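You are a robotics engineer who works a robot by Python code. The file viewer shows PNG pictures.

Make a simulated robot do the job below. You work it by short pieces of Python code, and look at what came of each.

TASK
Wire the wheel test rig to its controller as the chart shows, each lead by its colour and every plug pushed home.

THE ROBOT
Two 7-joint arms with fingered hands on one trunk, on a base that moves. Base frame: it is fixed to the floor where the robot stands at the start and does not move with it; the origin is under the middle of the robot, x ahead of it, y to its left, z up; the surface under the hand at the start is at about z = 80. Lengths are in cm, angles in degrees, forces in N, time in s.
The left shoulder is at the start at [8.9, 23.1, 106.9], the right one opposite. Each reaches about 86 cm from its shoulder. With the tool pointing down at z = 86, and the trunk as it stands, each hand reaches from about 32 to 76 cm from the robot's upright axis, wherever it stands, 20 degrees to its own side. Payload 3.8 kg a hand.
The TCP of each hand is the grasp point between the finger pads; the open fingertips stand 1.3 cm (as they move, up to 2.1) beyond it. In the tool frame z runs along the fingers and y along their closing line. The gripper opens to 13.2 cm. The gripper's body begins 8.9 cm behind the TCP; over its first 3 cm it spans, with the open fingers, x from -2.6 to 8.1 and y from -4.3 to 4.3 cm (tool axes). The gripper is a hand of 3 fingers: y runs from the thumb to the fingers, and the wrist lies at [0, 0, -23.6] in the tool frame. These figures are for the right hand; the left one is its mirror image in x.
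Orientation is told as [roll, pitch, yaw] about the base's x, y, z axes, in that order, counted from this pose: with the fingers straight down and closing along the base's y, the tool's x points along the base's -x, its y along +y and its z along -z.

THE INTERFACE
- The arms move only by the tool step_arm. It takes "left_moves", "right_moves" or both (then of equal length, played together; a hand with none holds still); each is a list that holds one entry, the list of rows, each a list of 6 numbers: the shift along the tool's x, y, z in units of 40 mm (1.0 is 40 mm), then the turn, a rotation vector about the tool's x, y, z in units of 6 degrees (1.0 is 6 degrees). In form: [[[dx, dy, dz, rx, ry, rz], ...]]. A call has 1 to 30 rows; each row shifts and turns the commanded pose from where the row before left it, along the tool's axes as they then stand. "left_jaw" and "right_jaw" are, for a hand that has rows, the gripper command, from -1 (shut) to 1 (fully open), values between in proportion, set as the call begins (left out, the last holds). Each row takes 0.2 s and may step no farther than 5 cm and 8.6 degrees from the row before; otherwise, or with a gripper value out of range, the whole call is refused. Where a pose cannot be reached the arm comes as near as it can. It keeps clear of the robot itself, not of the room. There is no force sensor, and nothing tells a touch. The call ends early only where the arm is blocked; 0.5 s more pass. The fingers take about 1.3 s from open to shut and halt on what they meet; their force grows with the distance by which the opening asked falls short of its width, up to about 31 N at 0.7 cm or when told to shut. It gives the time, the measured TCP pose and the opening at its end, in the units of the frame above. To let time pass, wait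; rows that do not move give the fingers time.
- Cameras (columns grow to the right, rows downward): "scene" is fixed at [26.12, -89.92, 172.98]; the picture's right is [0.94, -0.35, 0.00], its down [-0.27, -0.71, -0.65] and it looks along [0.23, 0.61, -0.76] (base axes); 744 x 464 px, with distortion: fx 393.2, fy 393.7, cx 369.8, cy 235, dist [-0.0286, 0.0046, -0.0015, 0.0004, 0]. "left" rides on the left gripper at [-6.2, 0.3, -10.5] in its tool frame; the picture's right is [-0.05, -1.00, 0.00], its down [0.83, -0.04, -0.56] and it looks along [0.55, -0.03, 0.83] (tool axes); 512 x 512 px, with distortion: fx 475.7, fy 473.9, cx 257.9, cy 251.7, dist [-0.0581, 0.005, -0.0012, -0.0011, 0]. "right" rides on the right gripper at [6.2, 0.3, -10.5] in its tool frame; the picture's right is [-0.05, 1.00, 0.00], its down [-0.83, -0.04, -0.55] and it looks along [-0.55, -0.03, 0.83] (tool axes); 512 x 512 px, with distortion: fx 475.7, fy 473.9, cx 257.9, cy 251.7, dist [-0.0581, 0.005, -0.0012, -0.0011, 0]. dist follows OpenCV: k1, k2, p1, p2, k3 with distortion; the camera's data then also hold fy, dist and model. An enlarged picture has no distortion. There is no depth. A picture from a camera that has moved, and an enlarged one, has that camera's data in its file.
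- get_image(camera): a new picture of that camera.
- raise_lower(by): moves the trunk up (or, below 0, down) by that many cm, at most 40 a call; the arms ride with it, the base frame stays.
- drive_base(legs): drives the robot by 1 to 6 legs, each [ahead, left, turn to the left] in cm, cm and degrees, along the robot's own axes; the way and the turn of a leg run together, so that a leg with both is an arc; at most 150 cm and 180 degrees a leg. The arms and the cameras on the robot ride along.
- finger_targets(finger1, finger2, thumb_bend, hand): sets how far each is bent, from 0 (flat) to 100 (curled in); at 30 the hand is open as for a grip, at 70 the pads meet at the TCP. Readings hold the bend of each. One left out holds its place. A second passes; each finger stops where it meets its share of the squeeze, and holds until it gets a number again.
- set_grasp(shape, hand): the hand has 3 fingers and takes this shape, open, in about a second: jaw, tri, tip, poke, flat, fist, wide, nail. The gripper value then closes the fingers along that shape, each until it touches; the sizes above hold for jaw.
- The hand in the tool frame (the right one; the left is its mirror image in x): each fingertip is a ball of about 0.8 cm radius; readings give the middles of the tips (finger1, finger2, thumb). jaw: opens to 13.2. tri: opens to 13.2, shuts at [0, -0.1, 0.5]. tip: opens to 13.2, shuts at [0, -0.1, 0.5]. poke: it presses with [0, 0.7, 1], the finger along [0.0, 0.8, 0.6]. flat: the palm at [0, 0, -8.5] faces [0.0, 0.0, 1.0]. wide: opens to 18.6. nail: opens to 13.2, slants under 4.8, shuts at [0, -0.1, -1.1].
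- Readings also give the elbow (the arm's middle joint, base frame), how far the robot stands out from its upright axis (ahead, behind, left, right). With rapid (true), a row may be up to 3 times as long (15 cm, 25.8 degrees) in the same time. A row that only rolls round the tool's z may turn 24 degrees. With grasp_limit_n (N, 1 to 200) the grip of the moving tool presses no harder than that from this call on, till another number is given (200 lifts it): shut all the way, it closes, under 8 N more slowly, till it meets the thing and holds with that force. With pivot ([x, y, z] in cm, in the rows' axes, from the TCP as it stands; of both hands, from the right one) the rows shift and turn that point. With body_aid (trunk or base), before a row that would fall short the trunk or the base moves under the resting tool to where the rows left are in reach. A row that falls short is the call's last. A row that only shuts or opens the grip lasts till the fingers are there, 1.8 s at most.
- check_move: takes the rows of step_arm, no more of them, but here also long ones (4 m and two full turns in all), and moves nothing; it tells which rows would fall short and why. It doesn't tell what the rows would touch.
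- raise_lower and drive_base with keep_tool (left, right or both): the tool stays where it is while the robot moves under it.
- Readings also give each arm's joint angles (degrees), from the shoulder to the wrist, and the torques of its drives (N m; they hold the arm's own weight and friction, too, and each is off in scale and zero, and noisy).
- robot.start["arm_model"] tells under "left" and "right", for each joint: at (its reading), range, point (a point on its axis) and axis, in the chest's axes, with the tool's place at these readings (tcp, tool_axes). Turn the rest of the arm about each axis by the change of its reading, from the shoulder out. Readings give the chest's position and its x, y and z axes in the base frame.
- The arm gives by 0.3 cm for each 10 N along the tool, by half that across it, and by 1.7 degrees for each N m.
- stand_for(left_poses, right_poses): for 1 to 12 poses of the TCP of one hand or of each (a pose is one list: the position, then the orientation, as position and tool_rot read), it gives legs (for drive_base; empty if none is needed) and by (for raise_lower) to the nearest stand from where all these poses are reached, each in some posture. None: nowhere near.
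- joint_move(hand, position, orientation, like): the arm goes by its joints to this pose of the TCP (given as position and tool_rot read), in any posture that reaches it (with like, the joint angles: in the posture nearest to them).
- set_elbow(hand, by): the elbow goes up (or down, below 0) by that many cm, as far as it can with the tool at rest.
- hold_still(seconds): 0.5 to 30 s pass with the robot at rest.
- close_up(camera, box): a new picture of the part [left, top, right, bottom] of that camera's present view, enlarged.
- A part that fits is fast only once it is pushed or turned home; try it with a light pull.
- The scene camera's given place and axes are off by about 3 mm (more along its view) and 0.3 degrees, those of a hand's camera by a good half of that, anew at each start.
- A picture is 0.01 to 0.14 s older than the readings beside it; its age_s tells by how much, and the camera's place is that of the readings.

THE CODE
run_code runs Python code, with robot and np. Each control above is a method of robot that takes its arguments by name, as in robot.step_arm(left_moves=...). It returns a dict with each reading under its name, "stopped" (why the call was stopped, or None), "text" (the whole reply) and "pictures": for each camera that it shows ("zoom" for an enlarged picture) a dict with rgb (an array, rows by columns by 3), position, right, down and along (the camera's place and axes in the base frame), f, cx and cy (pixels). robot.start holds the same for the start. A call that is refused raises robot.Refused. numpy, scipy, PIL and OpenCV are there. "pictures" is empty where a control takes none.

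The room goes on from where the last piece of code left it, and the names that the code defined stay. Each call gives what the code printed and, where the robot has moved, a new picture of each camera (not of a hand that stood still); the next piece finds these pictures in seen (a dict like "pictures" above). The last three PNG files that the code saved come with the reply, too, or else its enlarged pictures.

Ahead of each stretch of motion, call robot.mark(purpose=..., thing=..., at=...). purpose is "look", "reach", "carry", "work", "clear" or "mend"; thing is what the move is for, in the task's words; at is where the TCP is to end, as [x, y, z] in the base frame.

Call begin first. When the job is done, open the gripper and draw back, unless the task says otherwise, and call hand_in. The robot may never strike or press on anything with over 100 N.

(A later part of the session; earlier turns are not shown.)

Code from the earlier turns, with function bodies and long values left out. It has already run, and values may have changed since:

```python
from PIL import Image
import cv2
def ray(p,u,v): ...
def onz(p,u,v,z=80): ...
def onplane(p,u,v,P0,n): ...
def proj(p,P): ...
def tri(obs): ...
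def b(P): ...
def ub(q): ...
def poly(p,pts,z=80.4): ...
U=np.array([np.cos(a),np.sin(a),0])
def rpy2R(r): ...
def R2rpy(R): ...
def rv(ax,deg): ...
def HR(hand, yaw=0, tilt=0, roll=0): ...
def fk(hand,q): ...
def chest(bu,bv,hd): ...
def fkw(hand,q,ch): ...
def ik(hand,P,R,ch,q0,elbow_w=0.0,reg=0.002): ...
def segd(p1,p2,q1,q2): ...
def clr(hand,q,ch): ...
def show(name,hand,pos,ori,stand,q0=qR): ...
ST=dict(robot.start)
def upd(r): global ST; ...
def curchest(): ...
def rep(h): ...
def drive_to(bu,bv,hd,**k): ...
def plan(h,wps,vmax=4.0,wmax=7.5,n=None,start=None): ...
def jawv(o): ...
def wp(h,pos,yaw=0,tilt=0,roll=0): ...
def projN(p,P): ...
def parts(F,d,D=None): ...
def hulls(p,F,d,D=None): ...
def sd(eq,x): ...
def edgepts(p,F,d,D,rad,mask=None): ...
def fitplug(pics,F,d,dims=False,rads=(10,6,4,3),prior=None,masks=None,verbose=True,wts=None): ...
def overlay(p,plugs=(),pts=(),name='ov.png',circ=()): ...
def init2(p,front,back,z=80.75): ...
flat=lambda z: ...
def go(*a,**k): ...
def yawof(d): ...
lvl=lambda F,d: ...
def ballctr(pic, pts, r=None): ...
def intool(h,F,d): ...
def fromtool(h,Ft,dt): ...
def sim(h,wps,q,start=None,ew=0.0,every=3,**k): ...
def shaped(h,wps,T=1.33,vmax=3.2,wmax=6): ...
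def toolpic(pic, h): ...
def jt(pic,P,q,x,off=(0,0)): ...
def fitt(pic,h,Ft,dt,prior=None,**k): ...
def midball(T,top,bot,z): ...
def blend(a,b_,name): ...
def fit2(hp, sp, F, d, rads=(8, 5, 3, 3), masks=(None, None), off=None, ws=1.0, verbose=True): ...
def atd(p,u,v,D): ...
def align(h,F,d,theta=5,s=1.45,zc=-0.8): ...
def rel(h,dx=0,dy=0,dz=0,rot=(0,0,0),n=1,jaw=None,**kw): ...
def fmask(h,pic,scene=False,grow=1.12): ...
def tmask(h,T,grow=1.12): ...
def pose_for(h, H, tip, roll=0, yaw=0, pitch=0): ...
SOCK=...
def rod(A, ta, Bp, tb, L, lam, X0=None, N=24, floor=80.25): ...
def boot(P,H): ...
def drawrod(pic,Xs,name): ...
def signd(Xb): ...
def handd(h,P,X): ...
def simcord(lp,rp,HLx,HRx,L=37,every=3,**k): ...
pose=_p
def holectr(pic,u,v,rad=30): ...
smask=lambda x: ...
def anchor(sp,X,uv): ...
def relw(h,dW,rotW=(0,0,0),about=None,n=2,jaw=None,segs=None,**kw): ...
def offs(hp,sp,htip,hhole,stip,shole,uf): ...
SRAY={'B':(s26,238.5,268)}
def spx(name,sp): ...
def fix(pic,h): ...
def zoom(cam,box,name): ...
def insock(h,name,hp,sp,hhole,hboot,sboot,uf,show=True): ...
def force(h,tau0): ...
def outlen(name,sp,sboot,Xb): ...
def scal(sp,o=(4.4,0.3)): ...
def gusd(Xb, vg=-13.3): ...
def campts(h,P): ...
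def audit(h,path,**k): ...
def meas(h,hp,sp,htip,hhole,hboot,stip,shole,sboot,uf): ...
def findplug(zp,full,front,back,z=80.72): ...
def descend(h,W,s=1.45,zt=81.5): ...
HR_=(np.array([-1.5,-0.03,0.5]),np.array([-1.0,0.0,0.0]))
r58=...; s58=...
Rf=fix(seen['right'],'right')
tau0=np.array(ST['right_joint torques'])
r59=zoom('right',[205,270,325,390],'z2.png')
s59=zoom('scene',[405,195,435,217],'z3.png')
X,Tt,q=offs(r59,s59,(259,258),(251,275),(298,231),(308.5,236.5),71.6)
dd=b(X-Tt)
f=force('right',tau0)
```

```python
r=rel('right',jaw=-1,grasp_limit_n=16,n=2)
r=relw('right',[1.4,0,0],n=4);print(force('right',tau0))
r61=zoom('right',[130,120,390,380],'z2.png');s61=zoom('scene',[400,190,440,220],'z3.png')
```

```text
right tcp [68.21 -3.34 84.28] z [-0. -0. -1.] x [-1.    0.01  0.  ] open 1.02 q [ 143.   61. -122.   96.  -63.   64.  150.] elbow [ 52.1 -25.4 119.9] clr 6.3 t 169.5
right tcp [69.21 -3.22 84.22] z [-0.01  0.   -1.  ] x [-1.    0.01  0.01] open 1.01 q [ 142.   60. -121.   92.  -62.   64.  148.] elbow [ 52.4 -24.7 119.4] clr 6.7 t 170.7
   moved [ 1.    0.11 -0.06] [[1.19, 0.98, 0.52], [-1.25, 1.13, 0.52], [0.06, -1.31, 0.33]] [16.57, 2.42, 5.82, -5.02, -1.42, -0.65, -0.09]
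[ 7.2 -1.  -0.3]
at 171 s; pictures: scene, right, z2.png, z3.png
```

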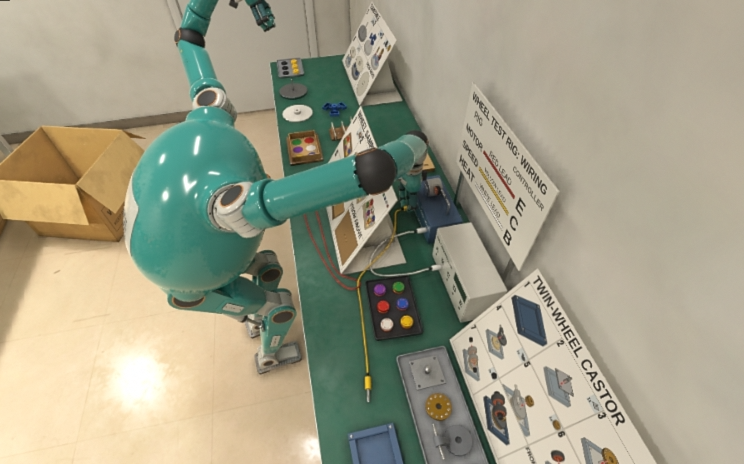

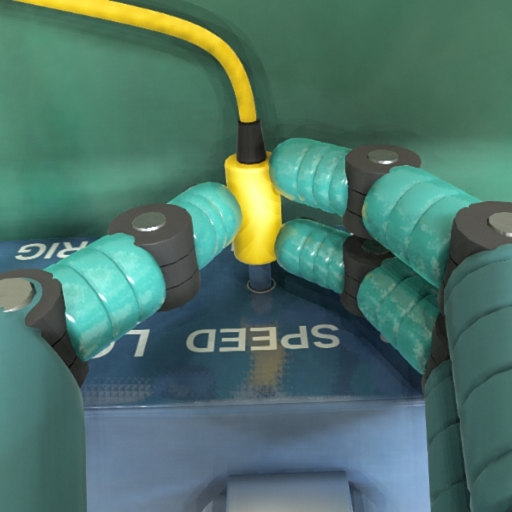

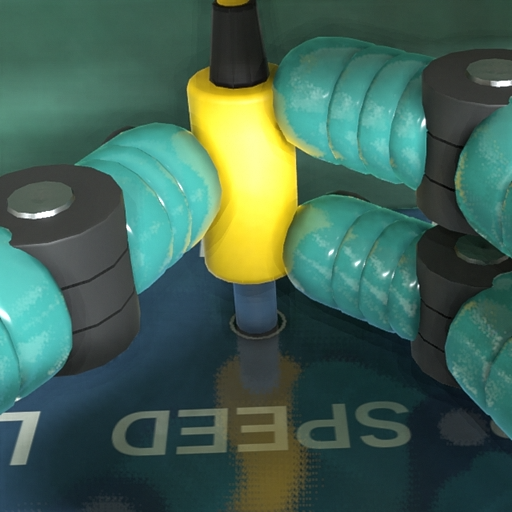

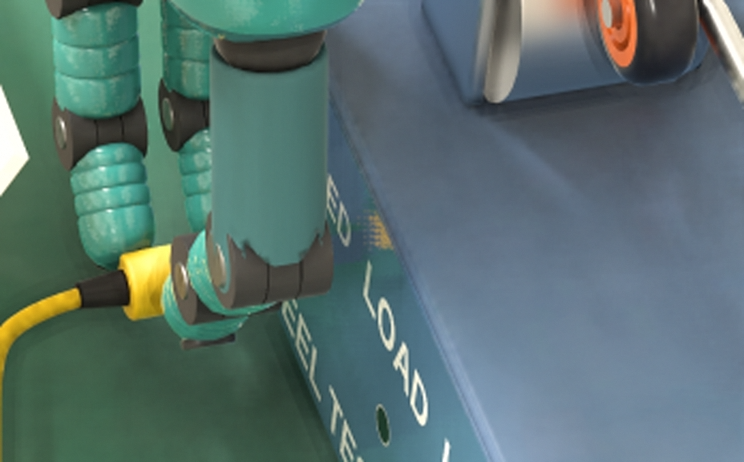

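```python
rep('right'); print(SOCK, SRAY, HR_, tau0)
```

```text
right tcp [69.21 -3.22 84.22] z [-0.01  0.   -1.  ] x [-1.    0.01  0.01] open 1.01 q [ 142.   60. -121.   92.  -62.   64.  148.] elbow [ 52.4 -24.7 119.4] clr 6.7 t 170.7
{'B': array([ 71.85, -27.2 ,  83.15]), 'C': array([ 71.85, -31.75,  83.15]), 'E': array([ 71.85, -40.9 ,  83.15]), 'HEAT': array([ 71.62, -13.27,  83.8 ]), 'SPEED': array([71.6, -3.5, 83.8]), 'MOTOR': array([71.6,  1.4, 83.8])} {'B': ({'position': array([ 26.12, -89.92, 172.98]), 'right': array([ 0.94, -0.35,  0.  ]), 'down': array([-0.27, -0.71, -0.65]), 'along': array([ 0.23,  0.61, -0.76]), 'f': 6036.3, 'cx': -861.5, 'cy': -215.6, 'age_s': 0.051, 'rgb': array([[[ 52, 100,  87],
        [ 53, 101,  88],
        [ 55, 103,  89],
        ...,
        [196, 189, 169],
        [197, 190, 170],
        [196, 190, 169]],

       [[ 52, 101,  89],
        [ 54, 103,  90],
        [ 53, 101,  88],
        ...,
        [197, 190, 169],
        [197, 190, 169],
        [196, 190, 169]],

       [[ 53, 102,  90],
        [ 52, 101,  89],
        [ 53, 102,  89],
        ...,
        [195, 188, 167],
        [196, 189, 169],
        [196, 189, 169]],

       ...,

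       [[ 34,  32,  30],
        [ 30,  30,  27],
        [ 25,  28,  24],
        ...,
        [203, 195, 175],
        [203, 195, 176],
        [202, 194, 175]],

       [[ 35,  32,  30],
        [ 33,  31,  29],
        [ 27,  27,  24],
        ...,
        [203, 195, 175],
        [204, 196, 177],
        [202, 194, 176]],

       [[ 35,  34,  30],
        [ 33,  32,  28],
        [ 28,  28,  24],
        ...,
        [204, 195, 175],
        [203, 194, 175],
        [204, 194, 176]]], shape=(462, 744, 3), dtype=uint8)}, 238.5, 268), 'MOTOR': ({'position': array([ 26.12, -89.92, 172.98]), 'right': array([ 0.94, -0.35,  0.  ]), 'down': array([-0.27, -0.71, -0.65]), 'along': array([ 0.23,  0.61, -0.76]), 'f': 2793.1, 'cx': -56.1, 'cy': 354.8, 'age_s': 0.038, 'rgb': array([[[194, 191, 184],
        [ 99,  96,  91],
        [ 45,  43,  38],
        ...,
        [ 98,  94,  83],
        [ 37,  34,  28],
        [ 55,  53,  49]],

       [[110, 107, 102],
        [ 62,  60,  56],
        [ 47,  44,  41],
        ...,
        [ 62,  58,  50],
        [ 31,  28,  23],
        [ 38,  35,  32]],

       [[ 51,  48,  45],
        [ 49,  47,  43],
        [ 51,  49,  45],
        ...,
        [ 32,  29,  22],
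        [ 33,  30,  26],
        [ 36,  33,  30]],

       ...,

       [[ 71, 143, 129],
        [ 72, 144, 130],
        [ 70, 143, 128],
        ...,
        [181, 172, 154],
        [181, 173, 154],
        [181, 173, 154]],

       [[ 71, 144, 129],
        [ 72, 144, 129],
        [ 71, 144, 129],
        ...,
        [182, 174, 155],
        [181, 172, 154],
        [180, 172, 154]],

       [[ 70, 145, 129],
        [ 70, 143, 128],
        [ 70, 143, 128],
        ...,
        [181, 172, 154],
        [180, 172, 154],
        [180, 172, 153]]], shape=(462, 744, 3), dtype=uint8)}, 239, 75), 'SPEED': ({'position': array([ 26.12, -89.92, 172.98]), 'right': array([ 0.94, -0.35,  0.  ]), 'down': array([-0.27, -0.71, -0.65]), 'along': array([ 0.23,  0.61, -0.76]), 'f': 4536.6, 'cx': -179.0, 'cy': 576.4, 'age_s': 0.022, 'rgb': array([[[ 61,  59,  52],
        [ 62,  61,  53],
        [ 62,  59,  52],
        ...,
        [ 64,  98,  78],
        [ 64,  98,  79],
        [ 65,  98,  79]],

       [[ 62,  59,  53],
        [ 62,  58,  52],
        [ 63,  59,  53],
        ...,
        [ 64,  98,  78],
        [ 64,  98,  78],
        [ 65,  99,  79]],

       [[ 62,  57,  51],
        [ 63,  58,  53],
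        [ 62,  58,  53],
        ...,
        [ 64,  97,  78],
        [ 64,  99,  78],
        [ 64,  99,  79]],

       ...,

       [[193, 181, 156],
        [194, 182, 157],
        [192, 181, 156],
        ...,
        [ 55,  68,  79],
        [ 56,  68,  80],
        [ 57,  70,  81]],

       [[192, 181, 155],
        [192, 181, 155],
        [193, 182, 156],
        ...,
        [ 56,  69,  80],
        [ 55,  68,  80],
        [ 56,  69,  81]],

       [[193, 182, 156],
        [193, 182, 156],
        [193, 181, 155],
        ...,
        [ 55,  68,  79],
        [ 56,  68,  80],
        [ 55,  67,  80]]], shape=(462, 744, 3), dtype=uint8)}, 353, 247.5), 'LOAD': ({'position': array([ 26.12, -89.92, 172.98]), 'right': array([ 0.94, -0.35,  0.  ]), 'down': array([-0.27, -0.71, -0.65]), 'along': array([ 0.23,  0.61, -0.76]), 'f': 2793.1, 'cx': -56.1, 'cy': 354.8, 'age_s': 0.038, 'rgb': array([[[194, 191, 184],
        [ 99,  96,  91],
        [ 45,  43,  38],
        ...,
        [ 98,  94,  83],
        [ 37,  34,  28],
        [ 55,  53,  49]],

       [[110, 107, 102],
        [ 62,  60,  56],
        [ 47,  44,  41],
        ...,
        [ 62,  58,  50],
        [ 31,  28,  23],
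        [ 38,  35,  32]],

       [[ 51,  48,  45],
        [ 49,  47,  43],
        [ 51,  49,  45],
        ...,
        [ 32,  29,  22],
        [ 33,  30,  26],
        [ 36,  33,  30]],

       ...,

       [[ 71, 143, 129],
        [ 72, 144, 130],
        [ 70, 143, 128],
        ...,
        [181, 172, 154],
        [181, 173, 154],
        [181, 173, 154]],

       [[ 71, 144, 129],
        [ 72, 144, 129],
        [ 71, 144, 129],
        ...,
        [182, 174, 155],
        [181, 172, 154],
        [180, 172, 154]],

       [[ 70, 145, 129],
        [ 70, 143, 128],
        [ 70, 143, 128],
        ...,
        [181, 172, 154],
        [180, 172, 154],
        [180, 172, 153]]], shape=(462, 744, 3), dtype=uint8)}, 305.5, 231), 'HEAT': ({'position': array([ 26.12, -89.92, 172.98]), 'right': array([ 0.94, -0.35,  0.  ]), 'down': array([-0.27, -0.71, -0.65]), 'along': array([ 0.23,  0.61, -0.76]), 'f': 5186.3, 'cx': -290.5, 'cy': 395.6, 'age_s': 0.026, 'rgb': array([[[254, 255, 252],
        [255, 255, 252],
        [255, 254, 251],
        ...,
        [ 76,  90,  99],
        [ 74,  86,  94],
        [ 71,  84,  90]],

       [[255, 255, 252],
        [255, 255, 252],
        [255, 255, 253],
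        ...,
        [ 76,  90,  99],
        [ 74,  87,  94],
        [ 73,  85,  91]],

       [[254, 255, 252],
        [255, 255, 254],
        [255, 255, 253],
        ...,
        [ 77,  91, 100],
        [ 74,  87,  94],
        [ 70,  83,  89]],

       ...,

       [[176, 168, 146],
        [176, 167, 146],
        [177, 169, 148],
        ...,
        [255, 255, 238],
        [255, 255, 239],
        [255, 255, 238]],

       [[174, 166, 145],
        [175, 166, 145],
        [175, 167, 146],
        ...,
        [254, 254, 237],
        [255, 254, 238],
        [255, 255, 238]],

       [[172, 163, 143],
        [173, 164, 143],
        [176, 167, 146],
        ...,
        [254, 254, 237],
        [254, 253, 237],
        [255, 254, 238]]], shape=(462, 744, 3), dtype=uint8)}, 448, 324)} (array([-1.5 , -0.03,  0.5 ]), array([-1.,  0.,  0.])) [16.23  1.07  5.8  -1.74 -0.06  0.04  0.02]
at 171 s; pictures: none, as the robot has not moved
```

```python
r62=zoom('right',[60,40,460,440],'z1.png'); s62=zoom('scene',[400,190,440,220],'z2.png')
full=robot.get_image(camera='scene')['pictures']['scene']; Image.fromarray(full['rgb']).resize((1488,928),Image.LANCZOS).save('z3.png')
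print(ST.keys())
```

```text
dict_keys(['stopped', 'text', 'time_s', 'left_position', 'left_tool_rot', 'left_opening', 'left_shape', 'left_bend', 'left_fingertips', 'left_joint angles', 'left_joint torques', 'left_elbow', 'right_position', 'right_tool_rot', 'right_opening', 'right_shape', 'right_bend', 'right_fingertips', 'right_joint angles', 'right_joint torques', 'right_elbow', 'trunk travel left (down, up)', 'robot x, y, heading', 'stands out', 'chest position', 'chest axes', 'pictures', 'arm_model', "left joints allow a turn about the tool's z of", "right joints allow a turn about the tool's z of", 'left hand out of reach, approached as far as the arm can', 'right hand out of reach, approached as far as the arm can'])
at 171 s; pictures: z1.png, z2.png, z3.png
```

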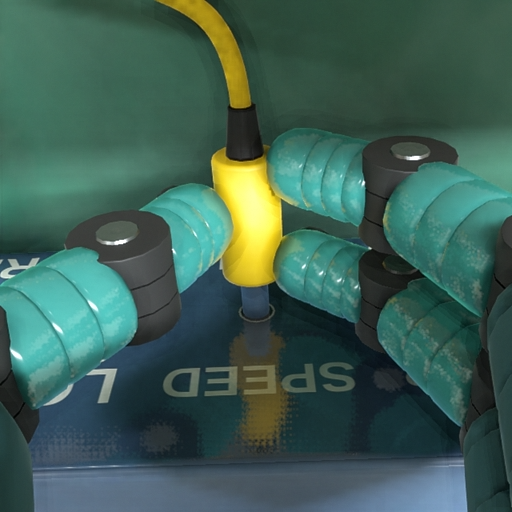

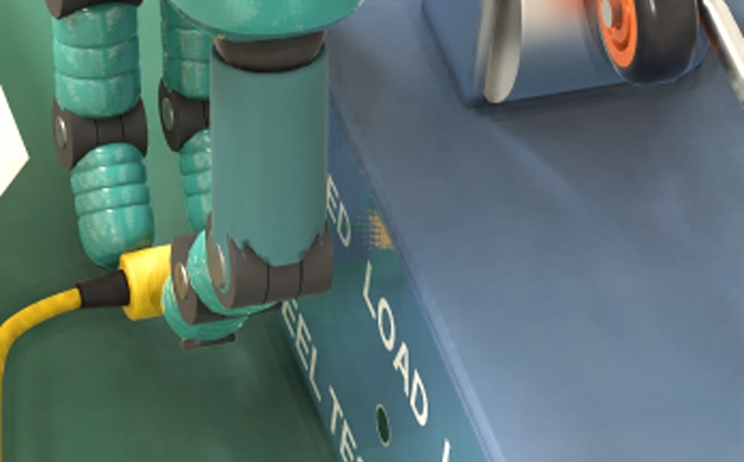

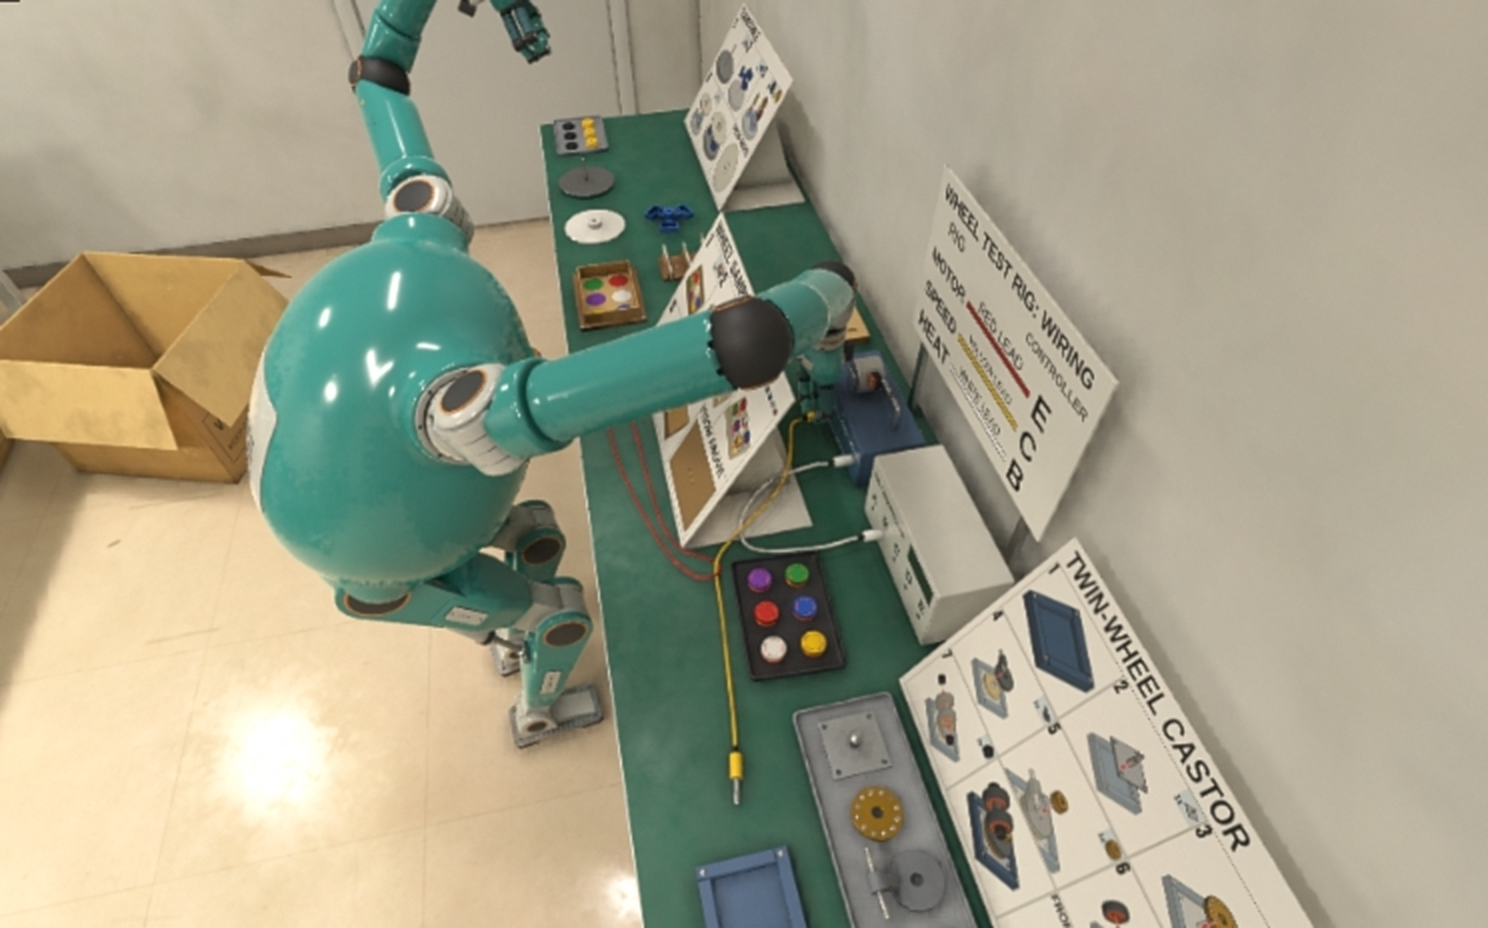

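```python
robot.mark(purpose='work',thing='yellow plug into SPEED',at=ub([68.25,-3.25,84.3]).tolist())
r=relw('right',[-0.3,0,0],n=1)
r=rel('right',n=2,jaw=jawv(2.2))
p=b(pose('right')[0])
r=relw('right',np.array([68.25,-3.25,84.3])-p,rotW=(0,-2,0),n=2)
tau0=np.array(ST['right_joint torques'])
r63=zoom('right',[60,40,460,440],'z1.png'); s63=zoom('scene',[400,190,440,220],'z2.png')
```

```text
right tcp [69.18 -3.24 84.26] z [-0.  0. -1.] x [-1.    0.01  0.  ] open 1.03 q [ 142.   60. -121.   93.  -62.   64.  148.] elbow [ 52.1 -25.  119.4] clr 6.7 t 171.2
   moved [-0.03 -0.02  0.04] [[1.19, 0.98, 0.52], [-1.25, 1.13, 0.52], [0.06, -1.31, 0.33]] [17.03, 2.56, 5.62, -2.8, -0.58, -0.17, 0.0]
right tcp [69.27 -3.28 84.32] z [ 0.  0. -1.] x [-1.    0.01  0.  ] open 2.22 q [ 142.   60. -121.   93.  -62.   64.  148.] elbow [ 52.5 -25.1 119.6] clr 6.7 t 172.5
right tcp [68.3  -3.36 84.27] z [ 0.03 -0.   -1.  ] x [-1.    0.01 -0.03] open 2.28 q [ 144.   61. -122.   97.  -65.   62.  152.] elbow [ 52.  -25.4 120. ] clr 6.0 t 173.3
   moved [-0.97 -0.08 -0.05] [[1.16, 1.9, 0.49], [-1.21, 1.94, 0.53], [0.01, -2.03, 0.45]] [16.29, 1.57, 5.88, -1.94, -0.02, 0.12, 0.0]
at 173 s; pictures: scene, right, z1.png, z2.png
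```

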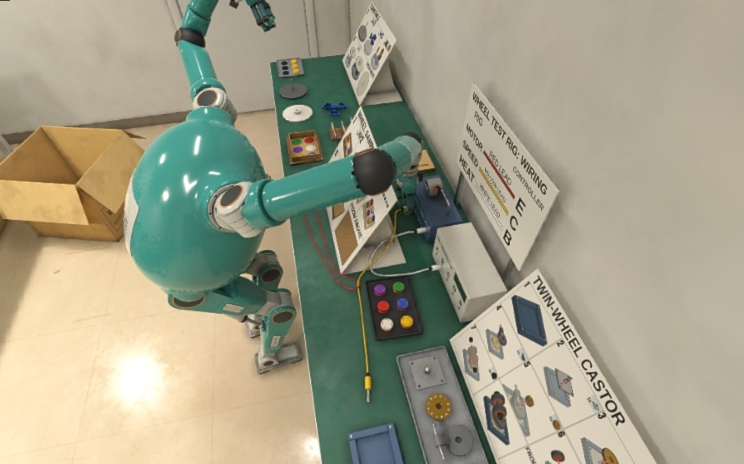

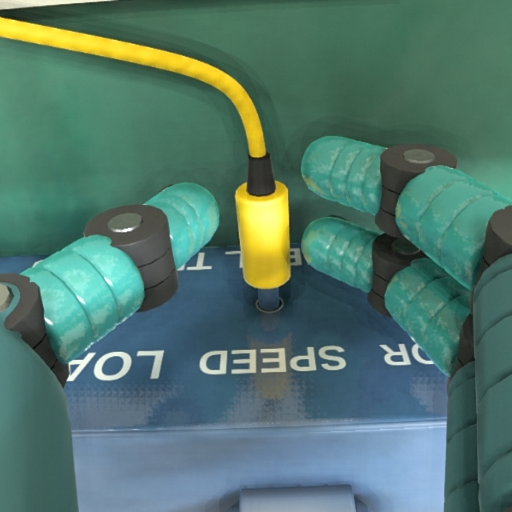

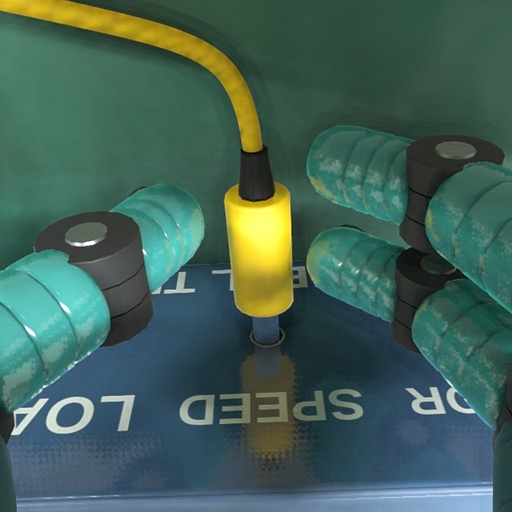

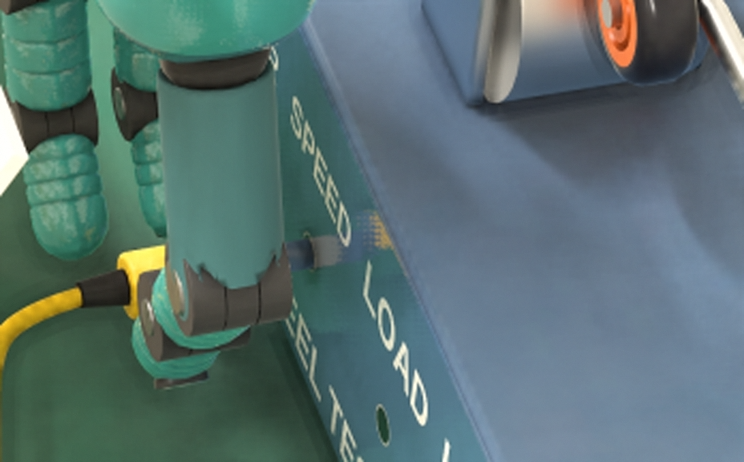

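```python
print(spx('SPEED',s63))
X,Wq,q=insock('right','SPEED',r63,s63,(267,337),(253,150),(79,295),71.6)
```

```text
[308.59 253.  ]
scene off mrad [4.49 1.21]
hole [71.6  -3.2  83.88] [0.01, 0.01] out 1.13 yaw 0.3 pitch 0.2 tool (array([-2.16,  0.18,  0.46]), array([-1.  ,  0.02,  0.03])) hole-tcp [ 3.3   0.16 -0.39]
at 173 s; pictures: z1.png, z2.png
```

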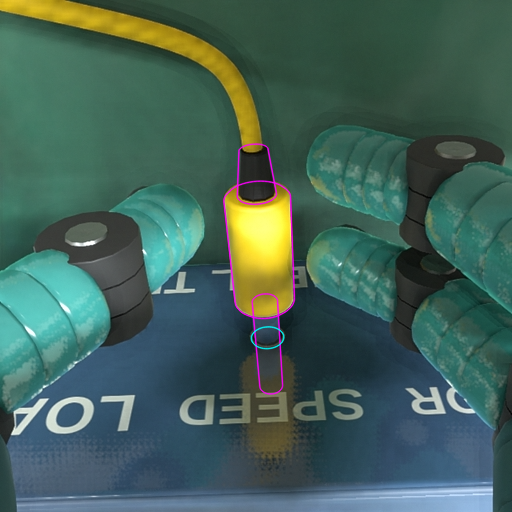

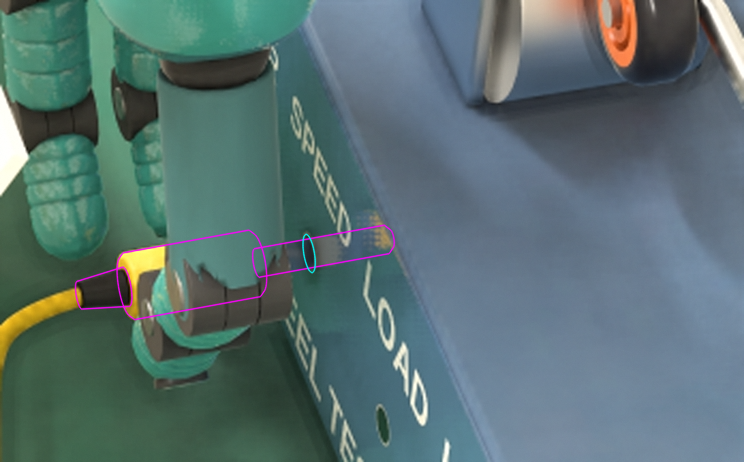

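```python
r=relw('right',[-0.05,0.15,0.03],n=4,jaw=-1,grasp_limit_n=20)
print(force('right',tau0))
r=relw('right',[1.4,0,0],n=4)
print(force('right',tau0))
r64=zoom('right',[60,40,460,440],'z1.png'); s64=zoom('scene',[400,190,440,220],'z2.png')
```

```text
right tcp [68.25 -3.28 84.23] z [ 0.03 -0.   -1.  ] x [-1.    0.01 -0.03] open 0.69 q [ 144.   61. -122.   97.  -64.   62.  152.] elbow [ 51.9 -25.8 120.3] clr 6.0 t 175.3
   moved [-0.05  0.08 -0.04] [[1.23, 0.77, 0.45], [-1.22, 1.07, 0.52], [-0.02, -1.18, 0.42]] [16.37, 0.71, 6.73, -2.36, 0.08, -0.13, 0.01]
[0.2 1.5 0.1]
right tcp [68.67 -3.18 84.38] z [ 0.02 -0.   -1.  ] x [-1.    0.01 -0.02] open 0.68 q [ 143.   60. -121.   94.  -63.   64.  150.] elbow [ 52.5 -25.1 120.2] clr 6.5 t 176.6
   moved [0.42 0.1  0.15] [[1.24, 0.68, 0.48], [-1.18, 1.01, 0.45], [-0.01, -1.23, 0.29]] [17.7, 2.51, 6.42, -7.78, -2.78, -2.4, -0.03]
[16.7  2.7 -3.4]
at 177 s; pictures: scene, right, z1.png, z2.png
```

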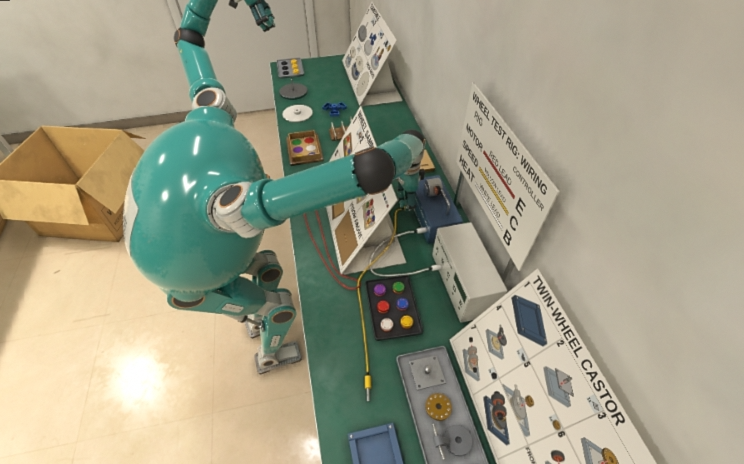

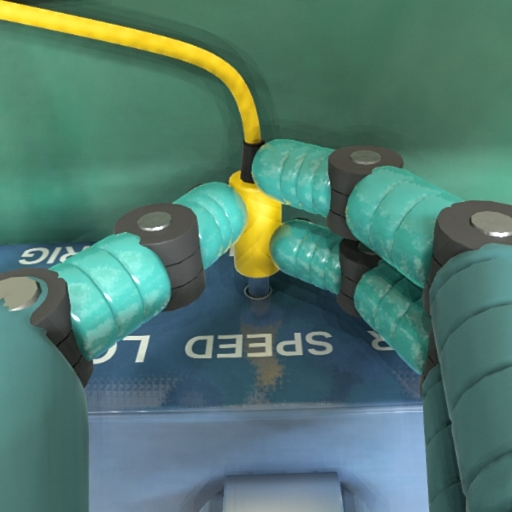

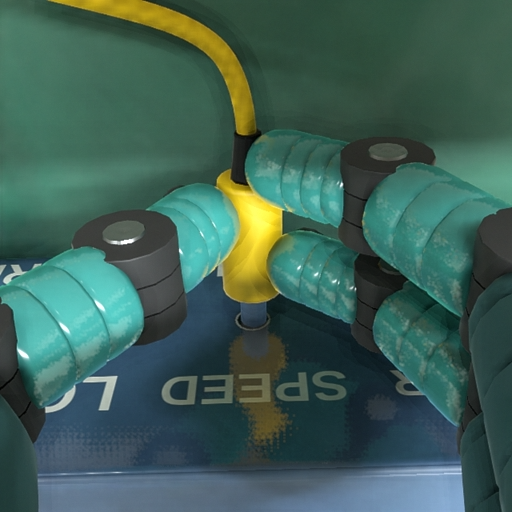

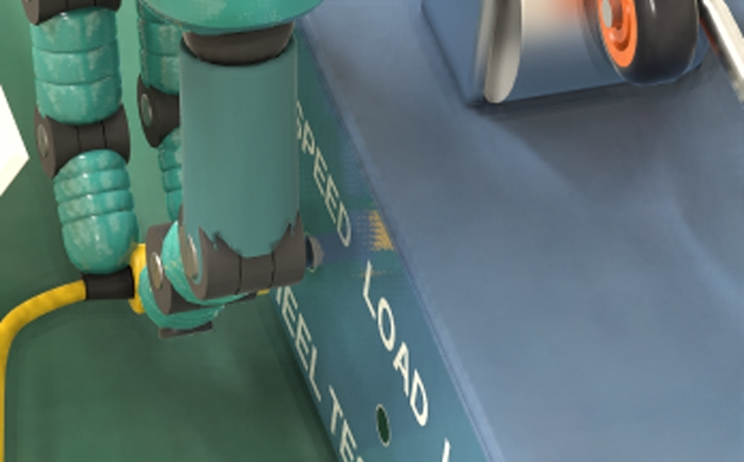

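```python
X,Wq,q=insock('right','SPEED',r64,s64,(253,320),(246,134),(85,290),71.6)
print(b(X), force('right',tau0), np.array(ST['right_joint torques'])-tau0)
```

```text
scene off mrad [4.5  1.15]
hole [71.6  -3.2  83.87] [0.02, 0.02] out 0.93 yaw -1.9 pitch 1.1 tool (array([-1.99,  0.03,  0.56]), array([-1.  , -0.02, -0.  ])) hole-tcp [ 2.93 -0.02 -0.51]
[71.6  -3.2  83.87] [16.7  2.7 -3.4] [ 1.41  0.94  0.54 -5.84 -2.76 -2.52 -0.03]
at 177 s; pictures: z1.png, z2.png
```

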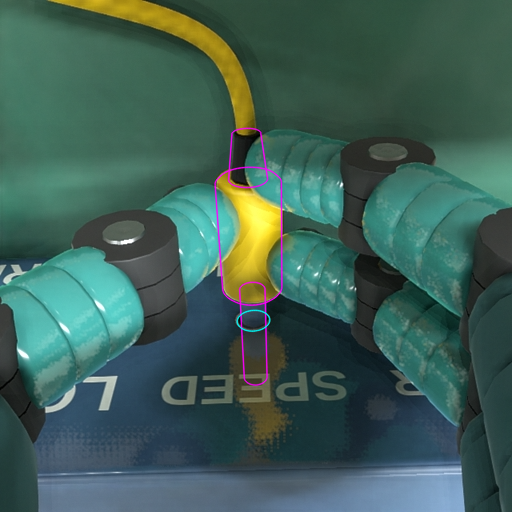

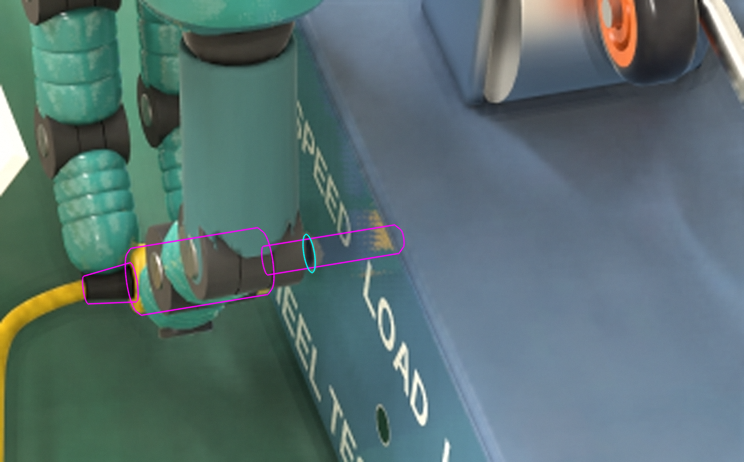

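```python
r=relw('right',[0.35,-0.2,0.13],segs=[[0.0,-0.2,0.13]],n=3)
print(force('right',tau0))
r65=zoom('right',[60,40,460,440],'z1.png'); s65=zoom('scene',[400,190,440,220],'z2.png')
```

```text
right tcp [69.65 -3.15 84.7 ] z [ 0.03  0.   -1.  ] x [-1.    0.01 -0.03] open 0.6 q [ 143.   60. -121.   93.  -64.   64.  149.] elbow [ 52.5 -25.1 120.2] clr 6.9 t 177.6
   moved [0.98 0.02 0.32] [[1.19, 0.86, 0.53], [-1.26, 0.93, 0.42], [-0.01, -1.23, 0.29]] [14.83, 2.17, 4.55, -2.98, -0.92, -0.32, -0.1]
[ 4.7 -0.7 -4.3]
at 178 s; pictures: scene, right, z1.png, z2.png
```

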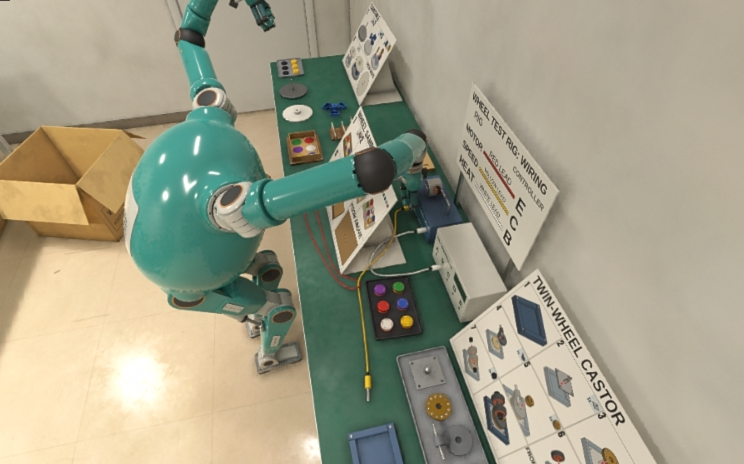

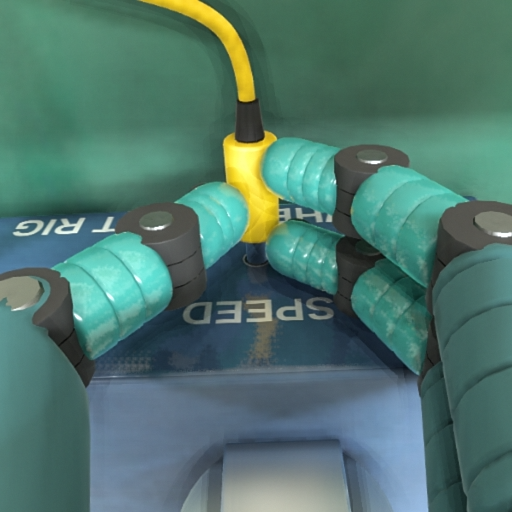

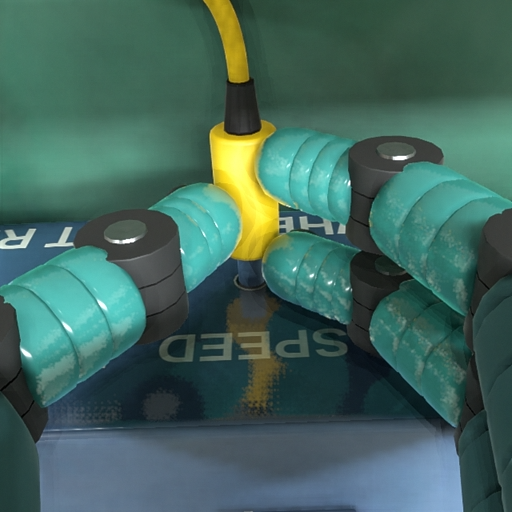

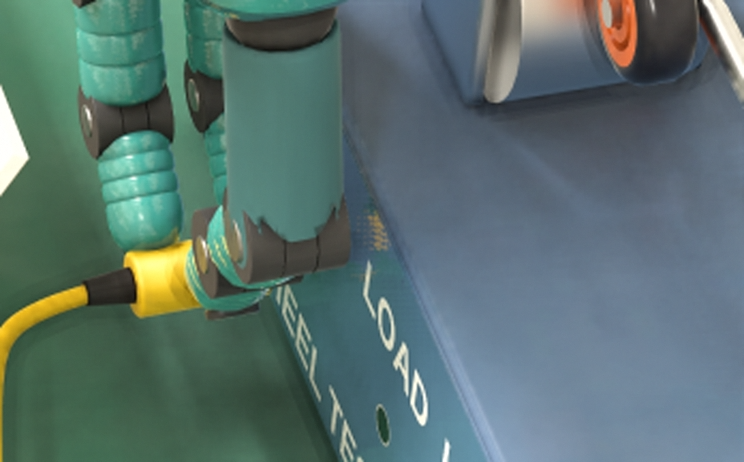

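```python
robot.mark(purpose='work',thing='yellow plug into SPEED',at=ub([68.4,-3.3,84.05]).tolist())
r=relw('right',[-0.35,0,0],n=2,jaw=jawv(2.1))
r=relw('right',[-1.23,0.08,-0.36],n=2)
tau0=np.array(ST['right_joint torques'])
r66=zoom('right',[130,100,390,360],'z1.png'); s66=zoom('scene',[400,190,440,220],'z2.png')
```

```text
right tcp [69.59 -3.34 84.52] z [ 0.03 -0.   -1.  ] x [-1.    0.01 -0.03] open 1.66 q [ 143.   60. -121.   94.  -64.   63.  150.] elbow [ 52.5 -25.4 119.7] clr 6.5 t 178.6
   moved [-0.07 -0.19 -0.18] [[1.15, 1.44, 0.46], [-1.16, 1.41, 0.45], [0.07, -1.67, 0.31]] [16.22, 2.23, 5.87, -1.8, -0.1, 0.07, 0.0]
right tcp [68.45 -3.2  84.1 ] z [ 0.03 -0.   -1.  ] x [-1.    0.01 -0.03] open 2.12 q [ 143.   61. -122.   97.  -65.   62.  152.] elbow [ 52.2 -25.7 120.1] clr 5.8 t 179.5
   moved [-1.14  0.14 -0.42] [[1.19, 1.97, 0.52], [-1.21, 1.81, 0.49], [0.04, -2.06, 0.29]] [16.62, 2.03, 6.0, -1.77, -0.08, 0.1, 0.03]
at 179 s; pictures: scene, right, z1.png, z2.png
```

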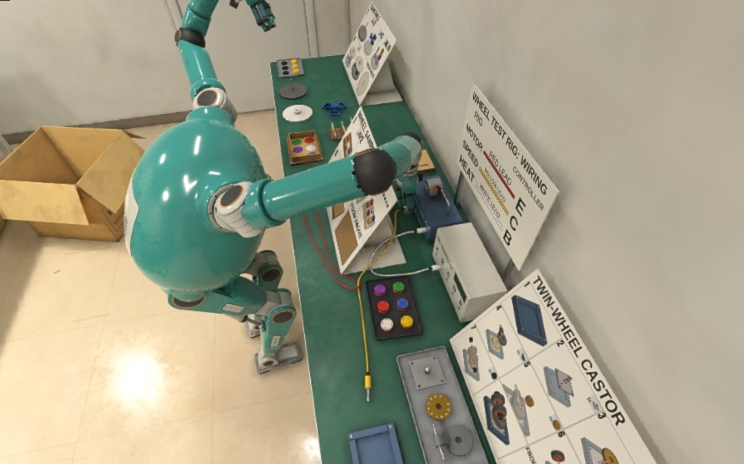

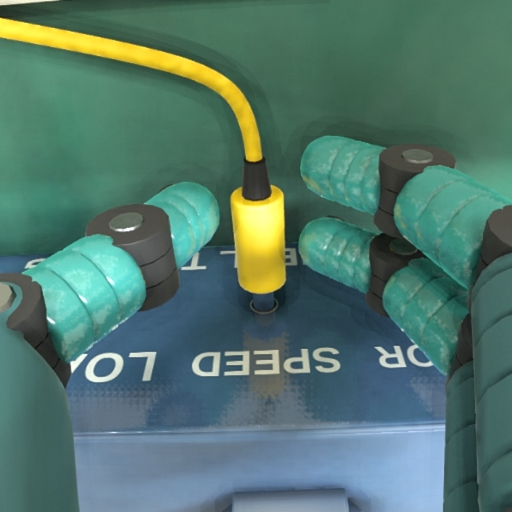

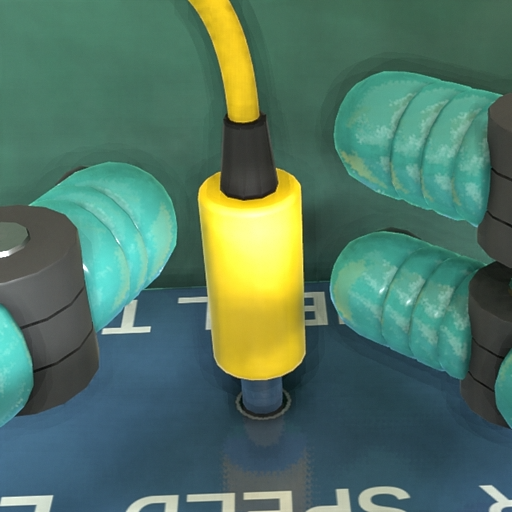

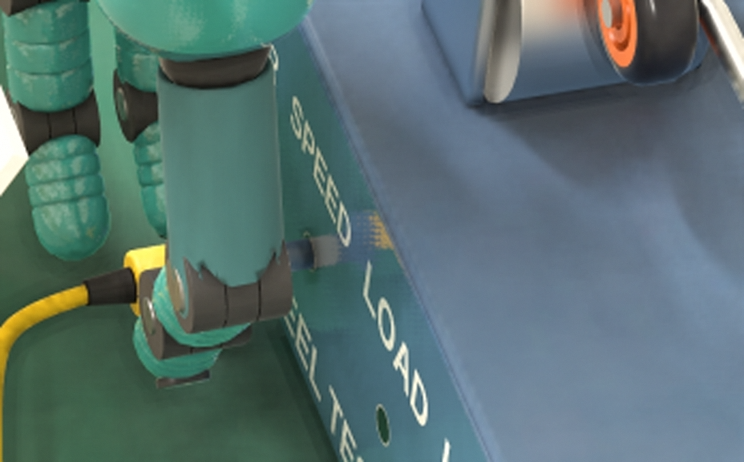

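```python
X,Wq,q=insock('right','SPEED',r66,s66,(263,402),(245,120),(87,293),71.6)
# fingertip balls overlay
p,R=pose('right'); tips=[p+R@np.array(t) for t in ST['right_fingertips']]
for nm,pic in(('z1.png',r66),('z2.png',q)):
    im=np.array(Image.open(nm).convert('RGB'))
    for T in tips:
        c=proj(pic,T);rr=0.8*pic['f']/((T-pic['position'])@pic['along'])
        cv2.circle(im,(int(c[0]),int(c[1])),int(rr),(255,0,0),1)
    Image.fromarray(im).save(nm)
```

```text
scene off mrad [ 4.24 -0.29]
hole [71.6  -3.34 83.75] [0.01, 0.01] out 0.93 yaw -0.6 pitch 0.9 tool (array([-2.2 , -0.1 ,  0.44]), array([-1.  ,  0.  ,  0.02])) hole-tcp [ 3.15 -0.14 -0.35]
at 179 s; pictures: z1.png, z2.png
```

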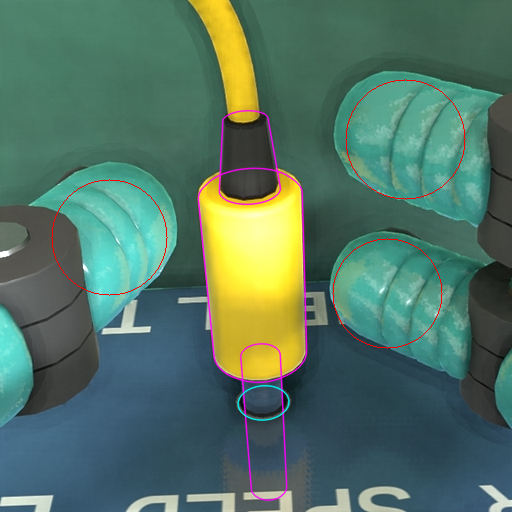

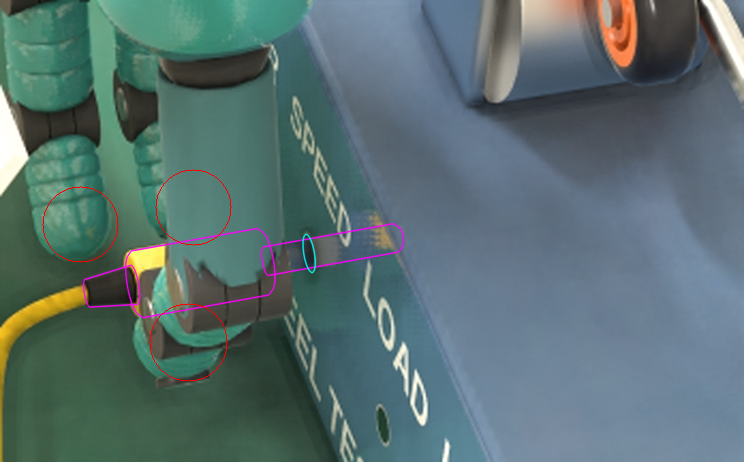

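```python
r=relw('right',[0.08,-0.03,-0.05],n=4,jaw=-1,grasp_limit_n=25)
print(force('right',tau0))
r67=zoom('right',[130,100,390,360],'z3.png')
r=relw('right',[1.1,-0.06,-0.03],n=4)
print(force('right',tau0))
r68=zoom('right',[130,100,390,360],'z1.png'); s68=zoom('scene',[400,190,440,220],'z2.png')
```

```text
right tcp [68.36 -3.41 84.09] z [ 0.03 -0.   -1.  ] x [-1.    0.01 -0.03] open 0.75 q [ 143.   61. -122.   97.  -65.   62.  152.] elbow [ 52.3 -25.9 120. ] clr 5.8 t 180.9
   moved [-0.1  -0.2  -0.01] [[1.24, 0.79, 0.51], [-1.24, 1.21, 0.48], [0.03, -1.26, 0.34]] [16.32, 1.8, 6.23, -2.77, -0.38, -0.02, -0.04]
[ 1.7  0.  -0.5]
right tcp [69.15 -3.29 83.9 ] z [ 0.03 -0.   -1.  ] x [-1.    0.01 -0.03] open 0.73 q [ 142.   60. -121.   95.  -64.   63.  150.] elbow [ 52.6 -25.1 119.5] clr 6.3 t 182.1
   moved [ 0.79  0.12 -0.19] [[1.24, 0.79, 0.51], [-1.24, 1.21, 0.48], [0.03, -1.26, 0.34]] [17.42, 2.55, 6.21, -5.52, -1.59, -0.81, -0.05]
[ 8.4  0.  -0.7]
at 182 s; pictures: scene, right, z3.png, z1.png, z2.png
```

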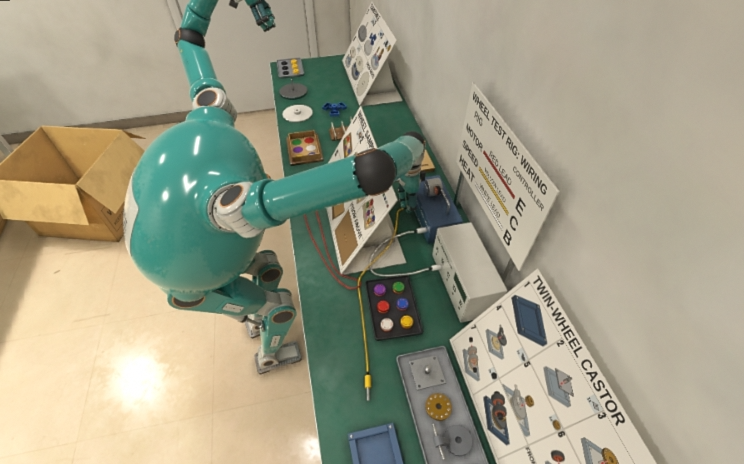

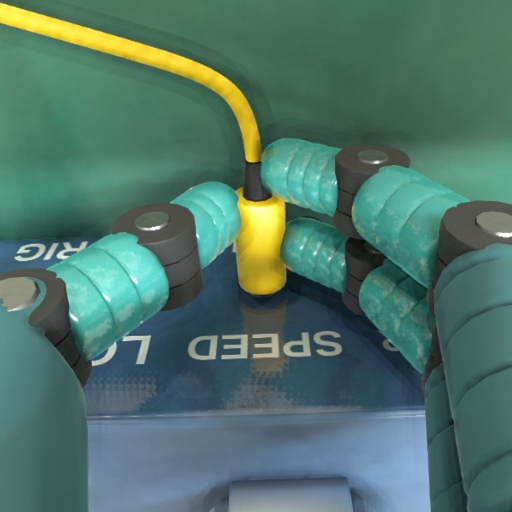

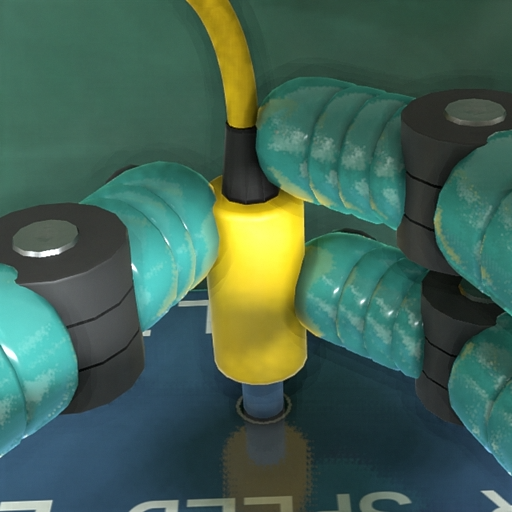

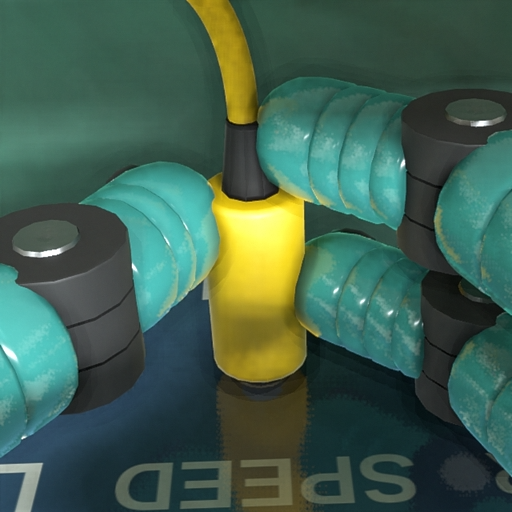

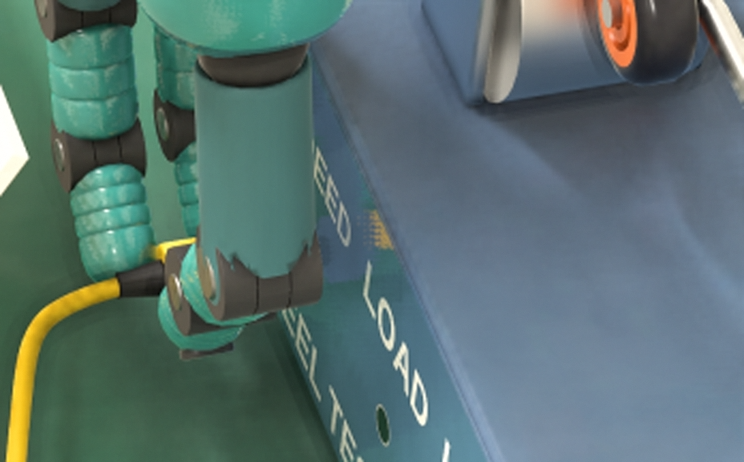

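```python
outlen('SPEED',s68,(119,286),[71.6,-3.25,83.85])
r=relw('right',[0.8,-0.03,0.0],n=3)
print(force('right',tau0))
r69=zoom('right',[130,100,390,360],'z1.png'); s69=zoom('scene',[400,190,440,220],'z2.png')
```

```text
SPEED out 0.27 side res 0.01
right tcp [69.62 -3.26 84.05] z [ 0.02 -0.   -1.  ] x [-1.    0.01 -0.02] open 0.73 q [ 142.   60. -122.   93.  -63.   63.  149.] elbow [ 52.5 -24.9 119.8] clr 6.5 t 182.9
   moved [0.47 0.03 0.15] [[1.24, 0.79, 0.51], [-1.24, 1.21, 0.48], [0.03, -1.26, 0.34]] [18.66, 4.19, 5.71, -8.18, -3.0, -1.63, -0.06]
[15.9 -1.  -0.7]
at 183 s; pictures: scene, right, z1.png, z2.png
```

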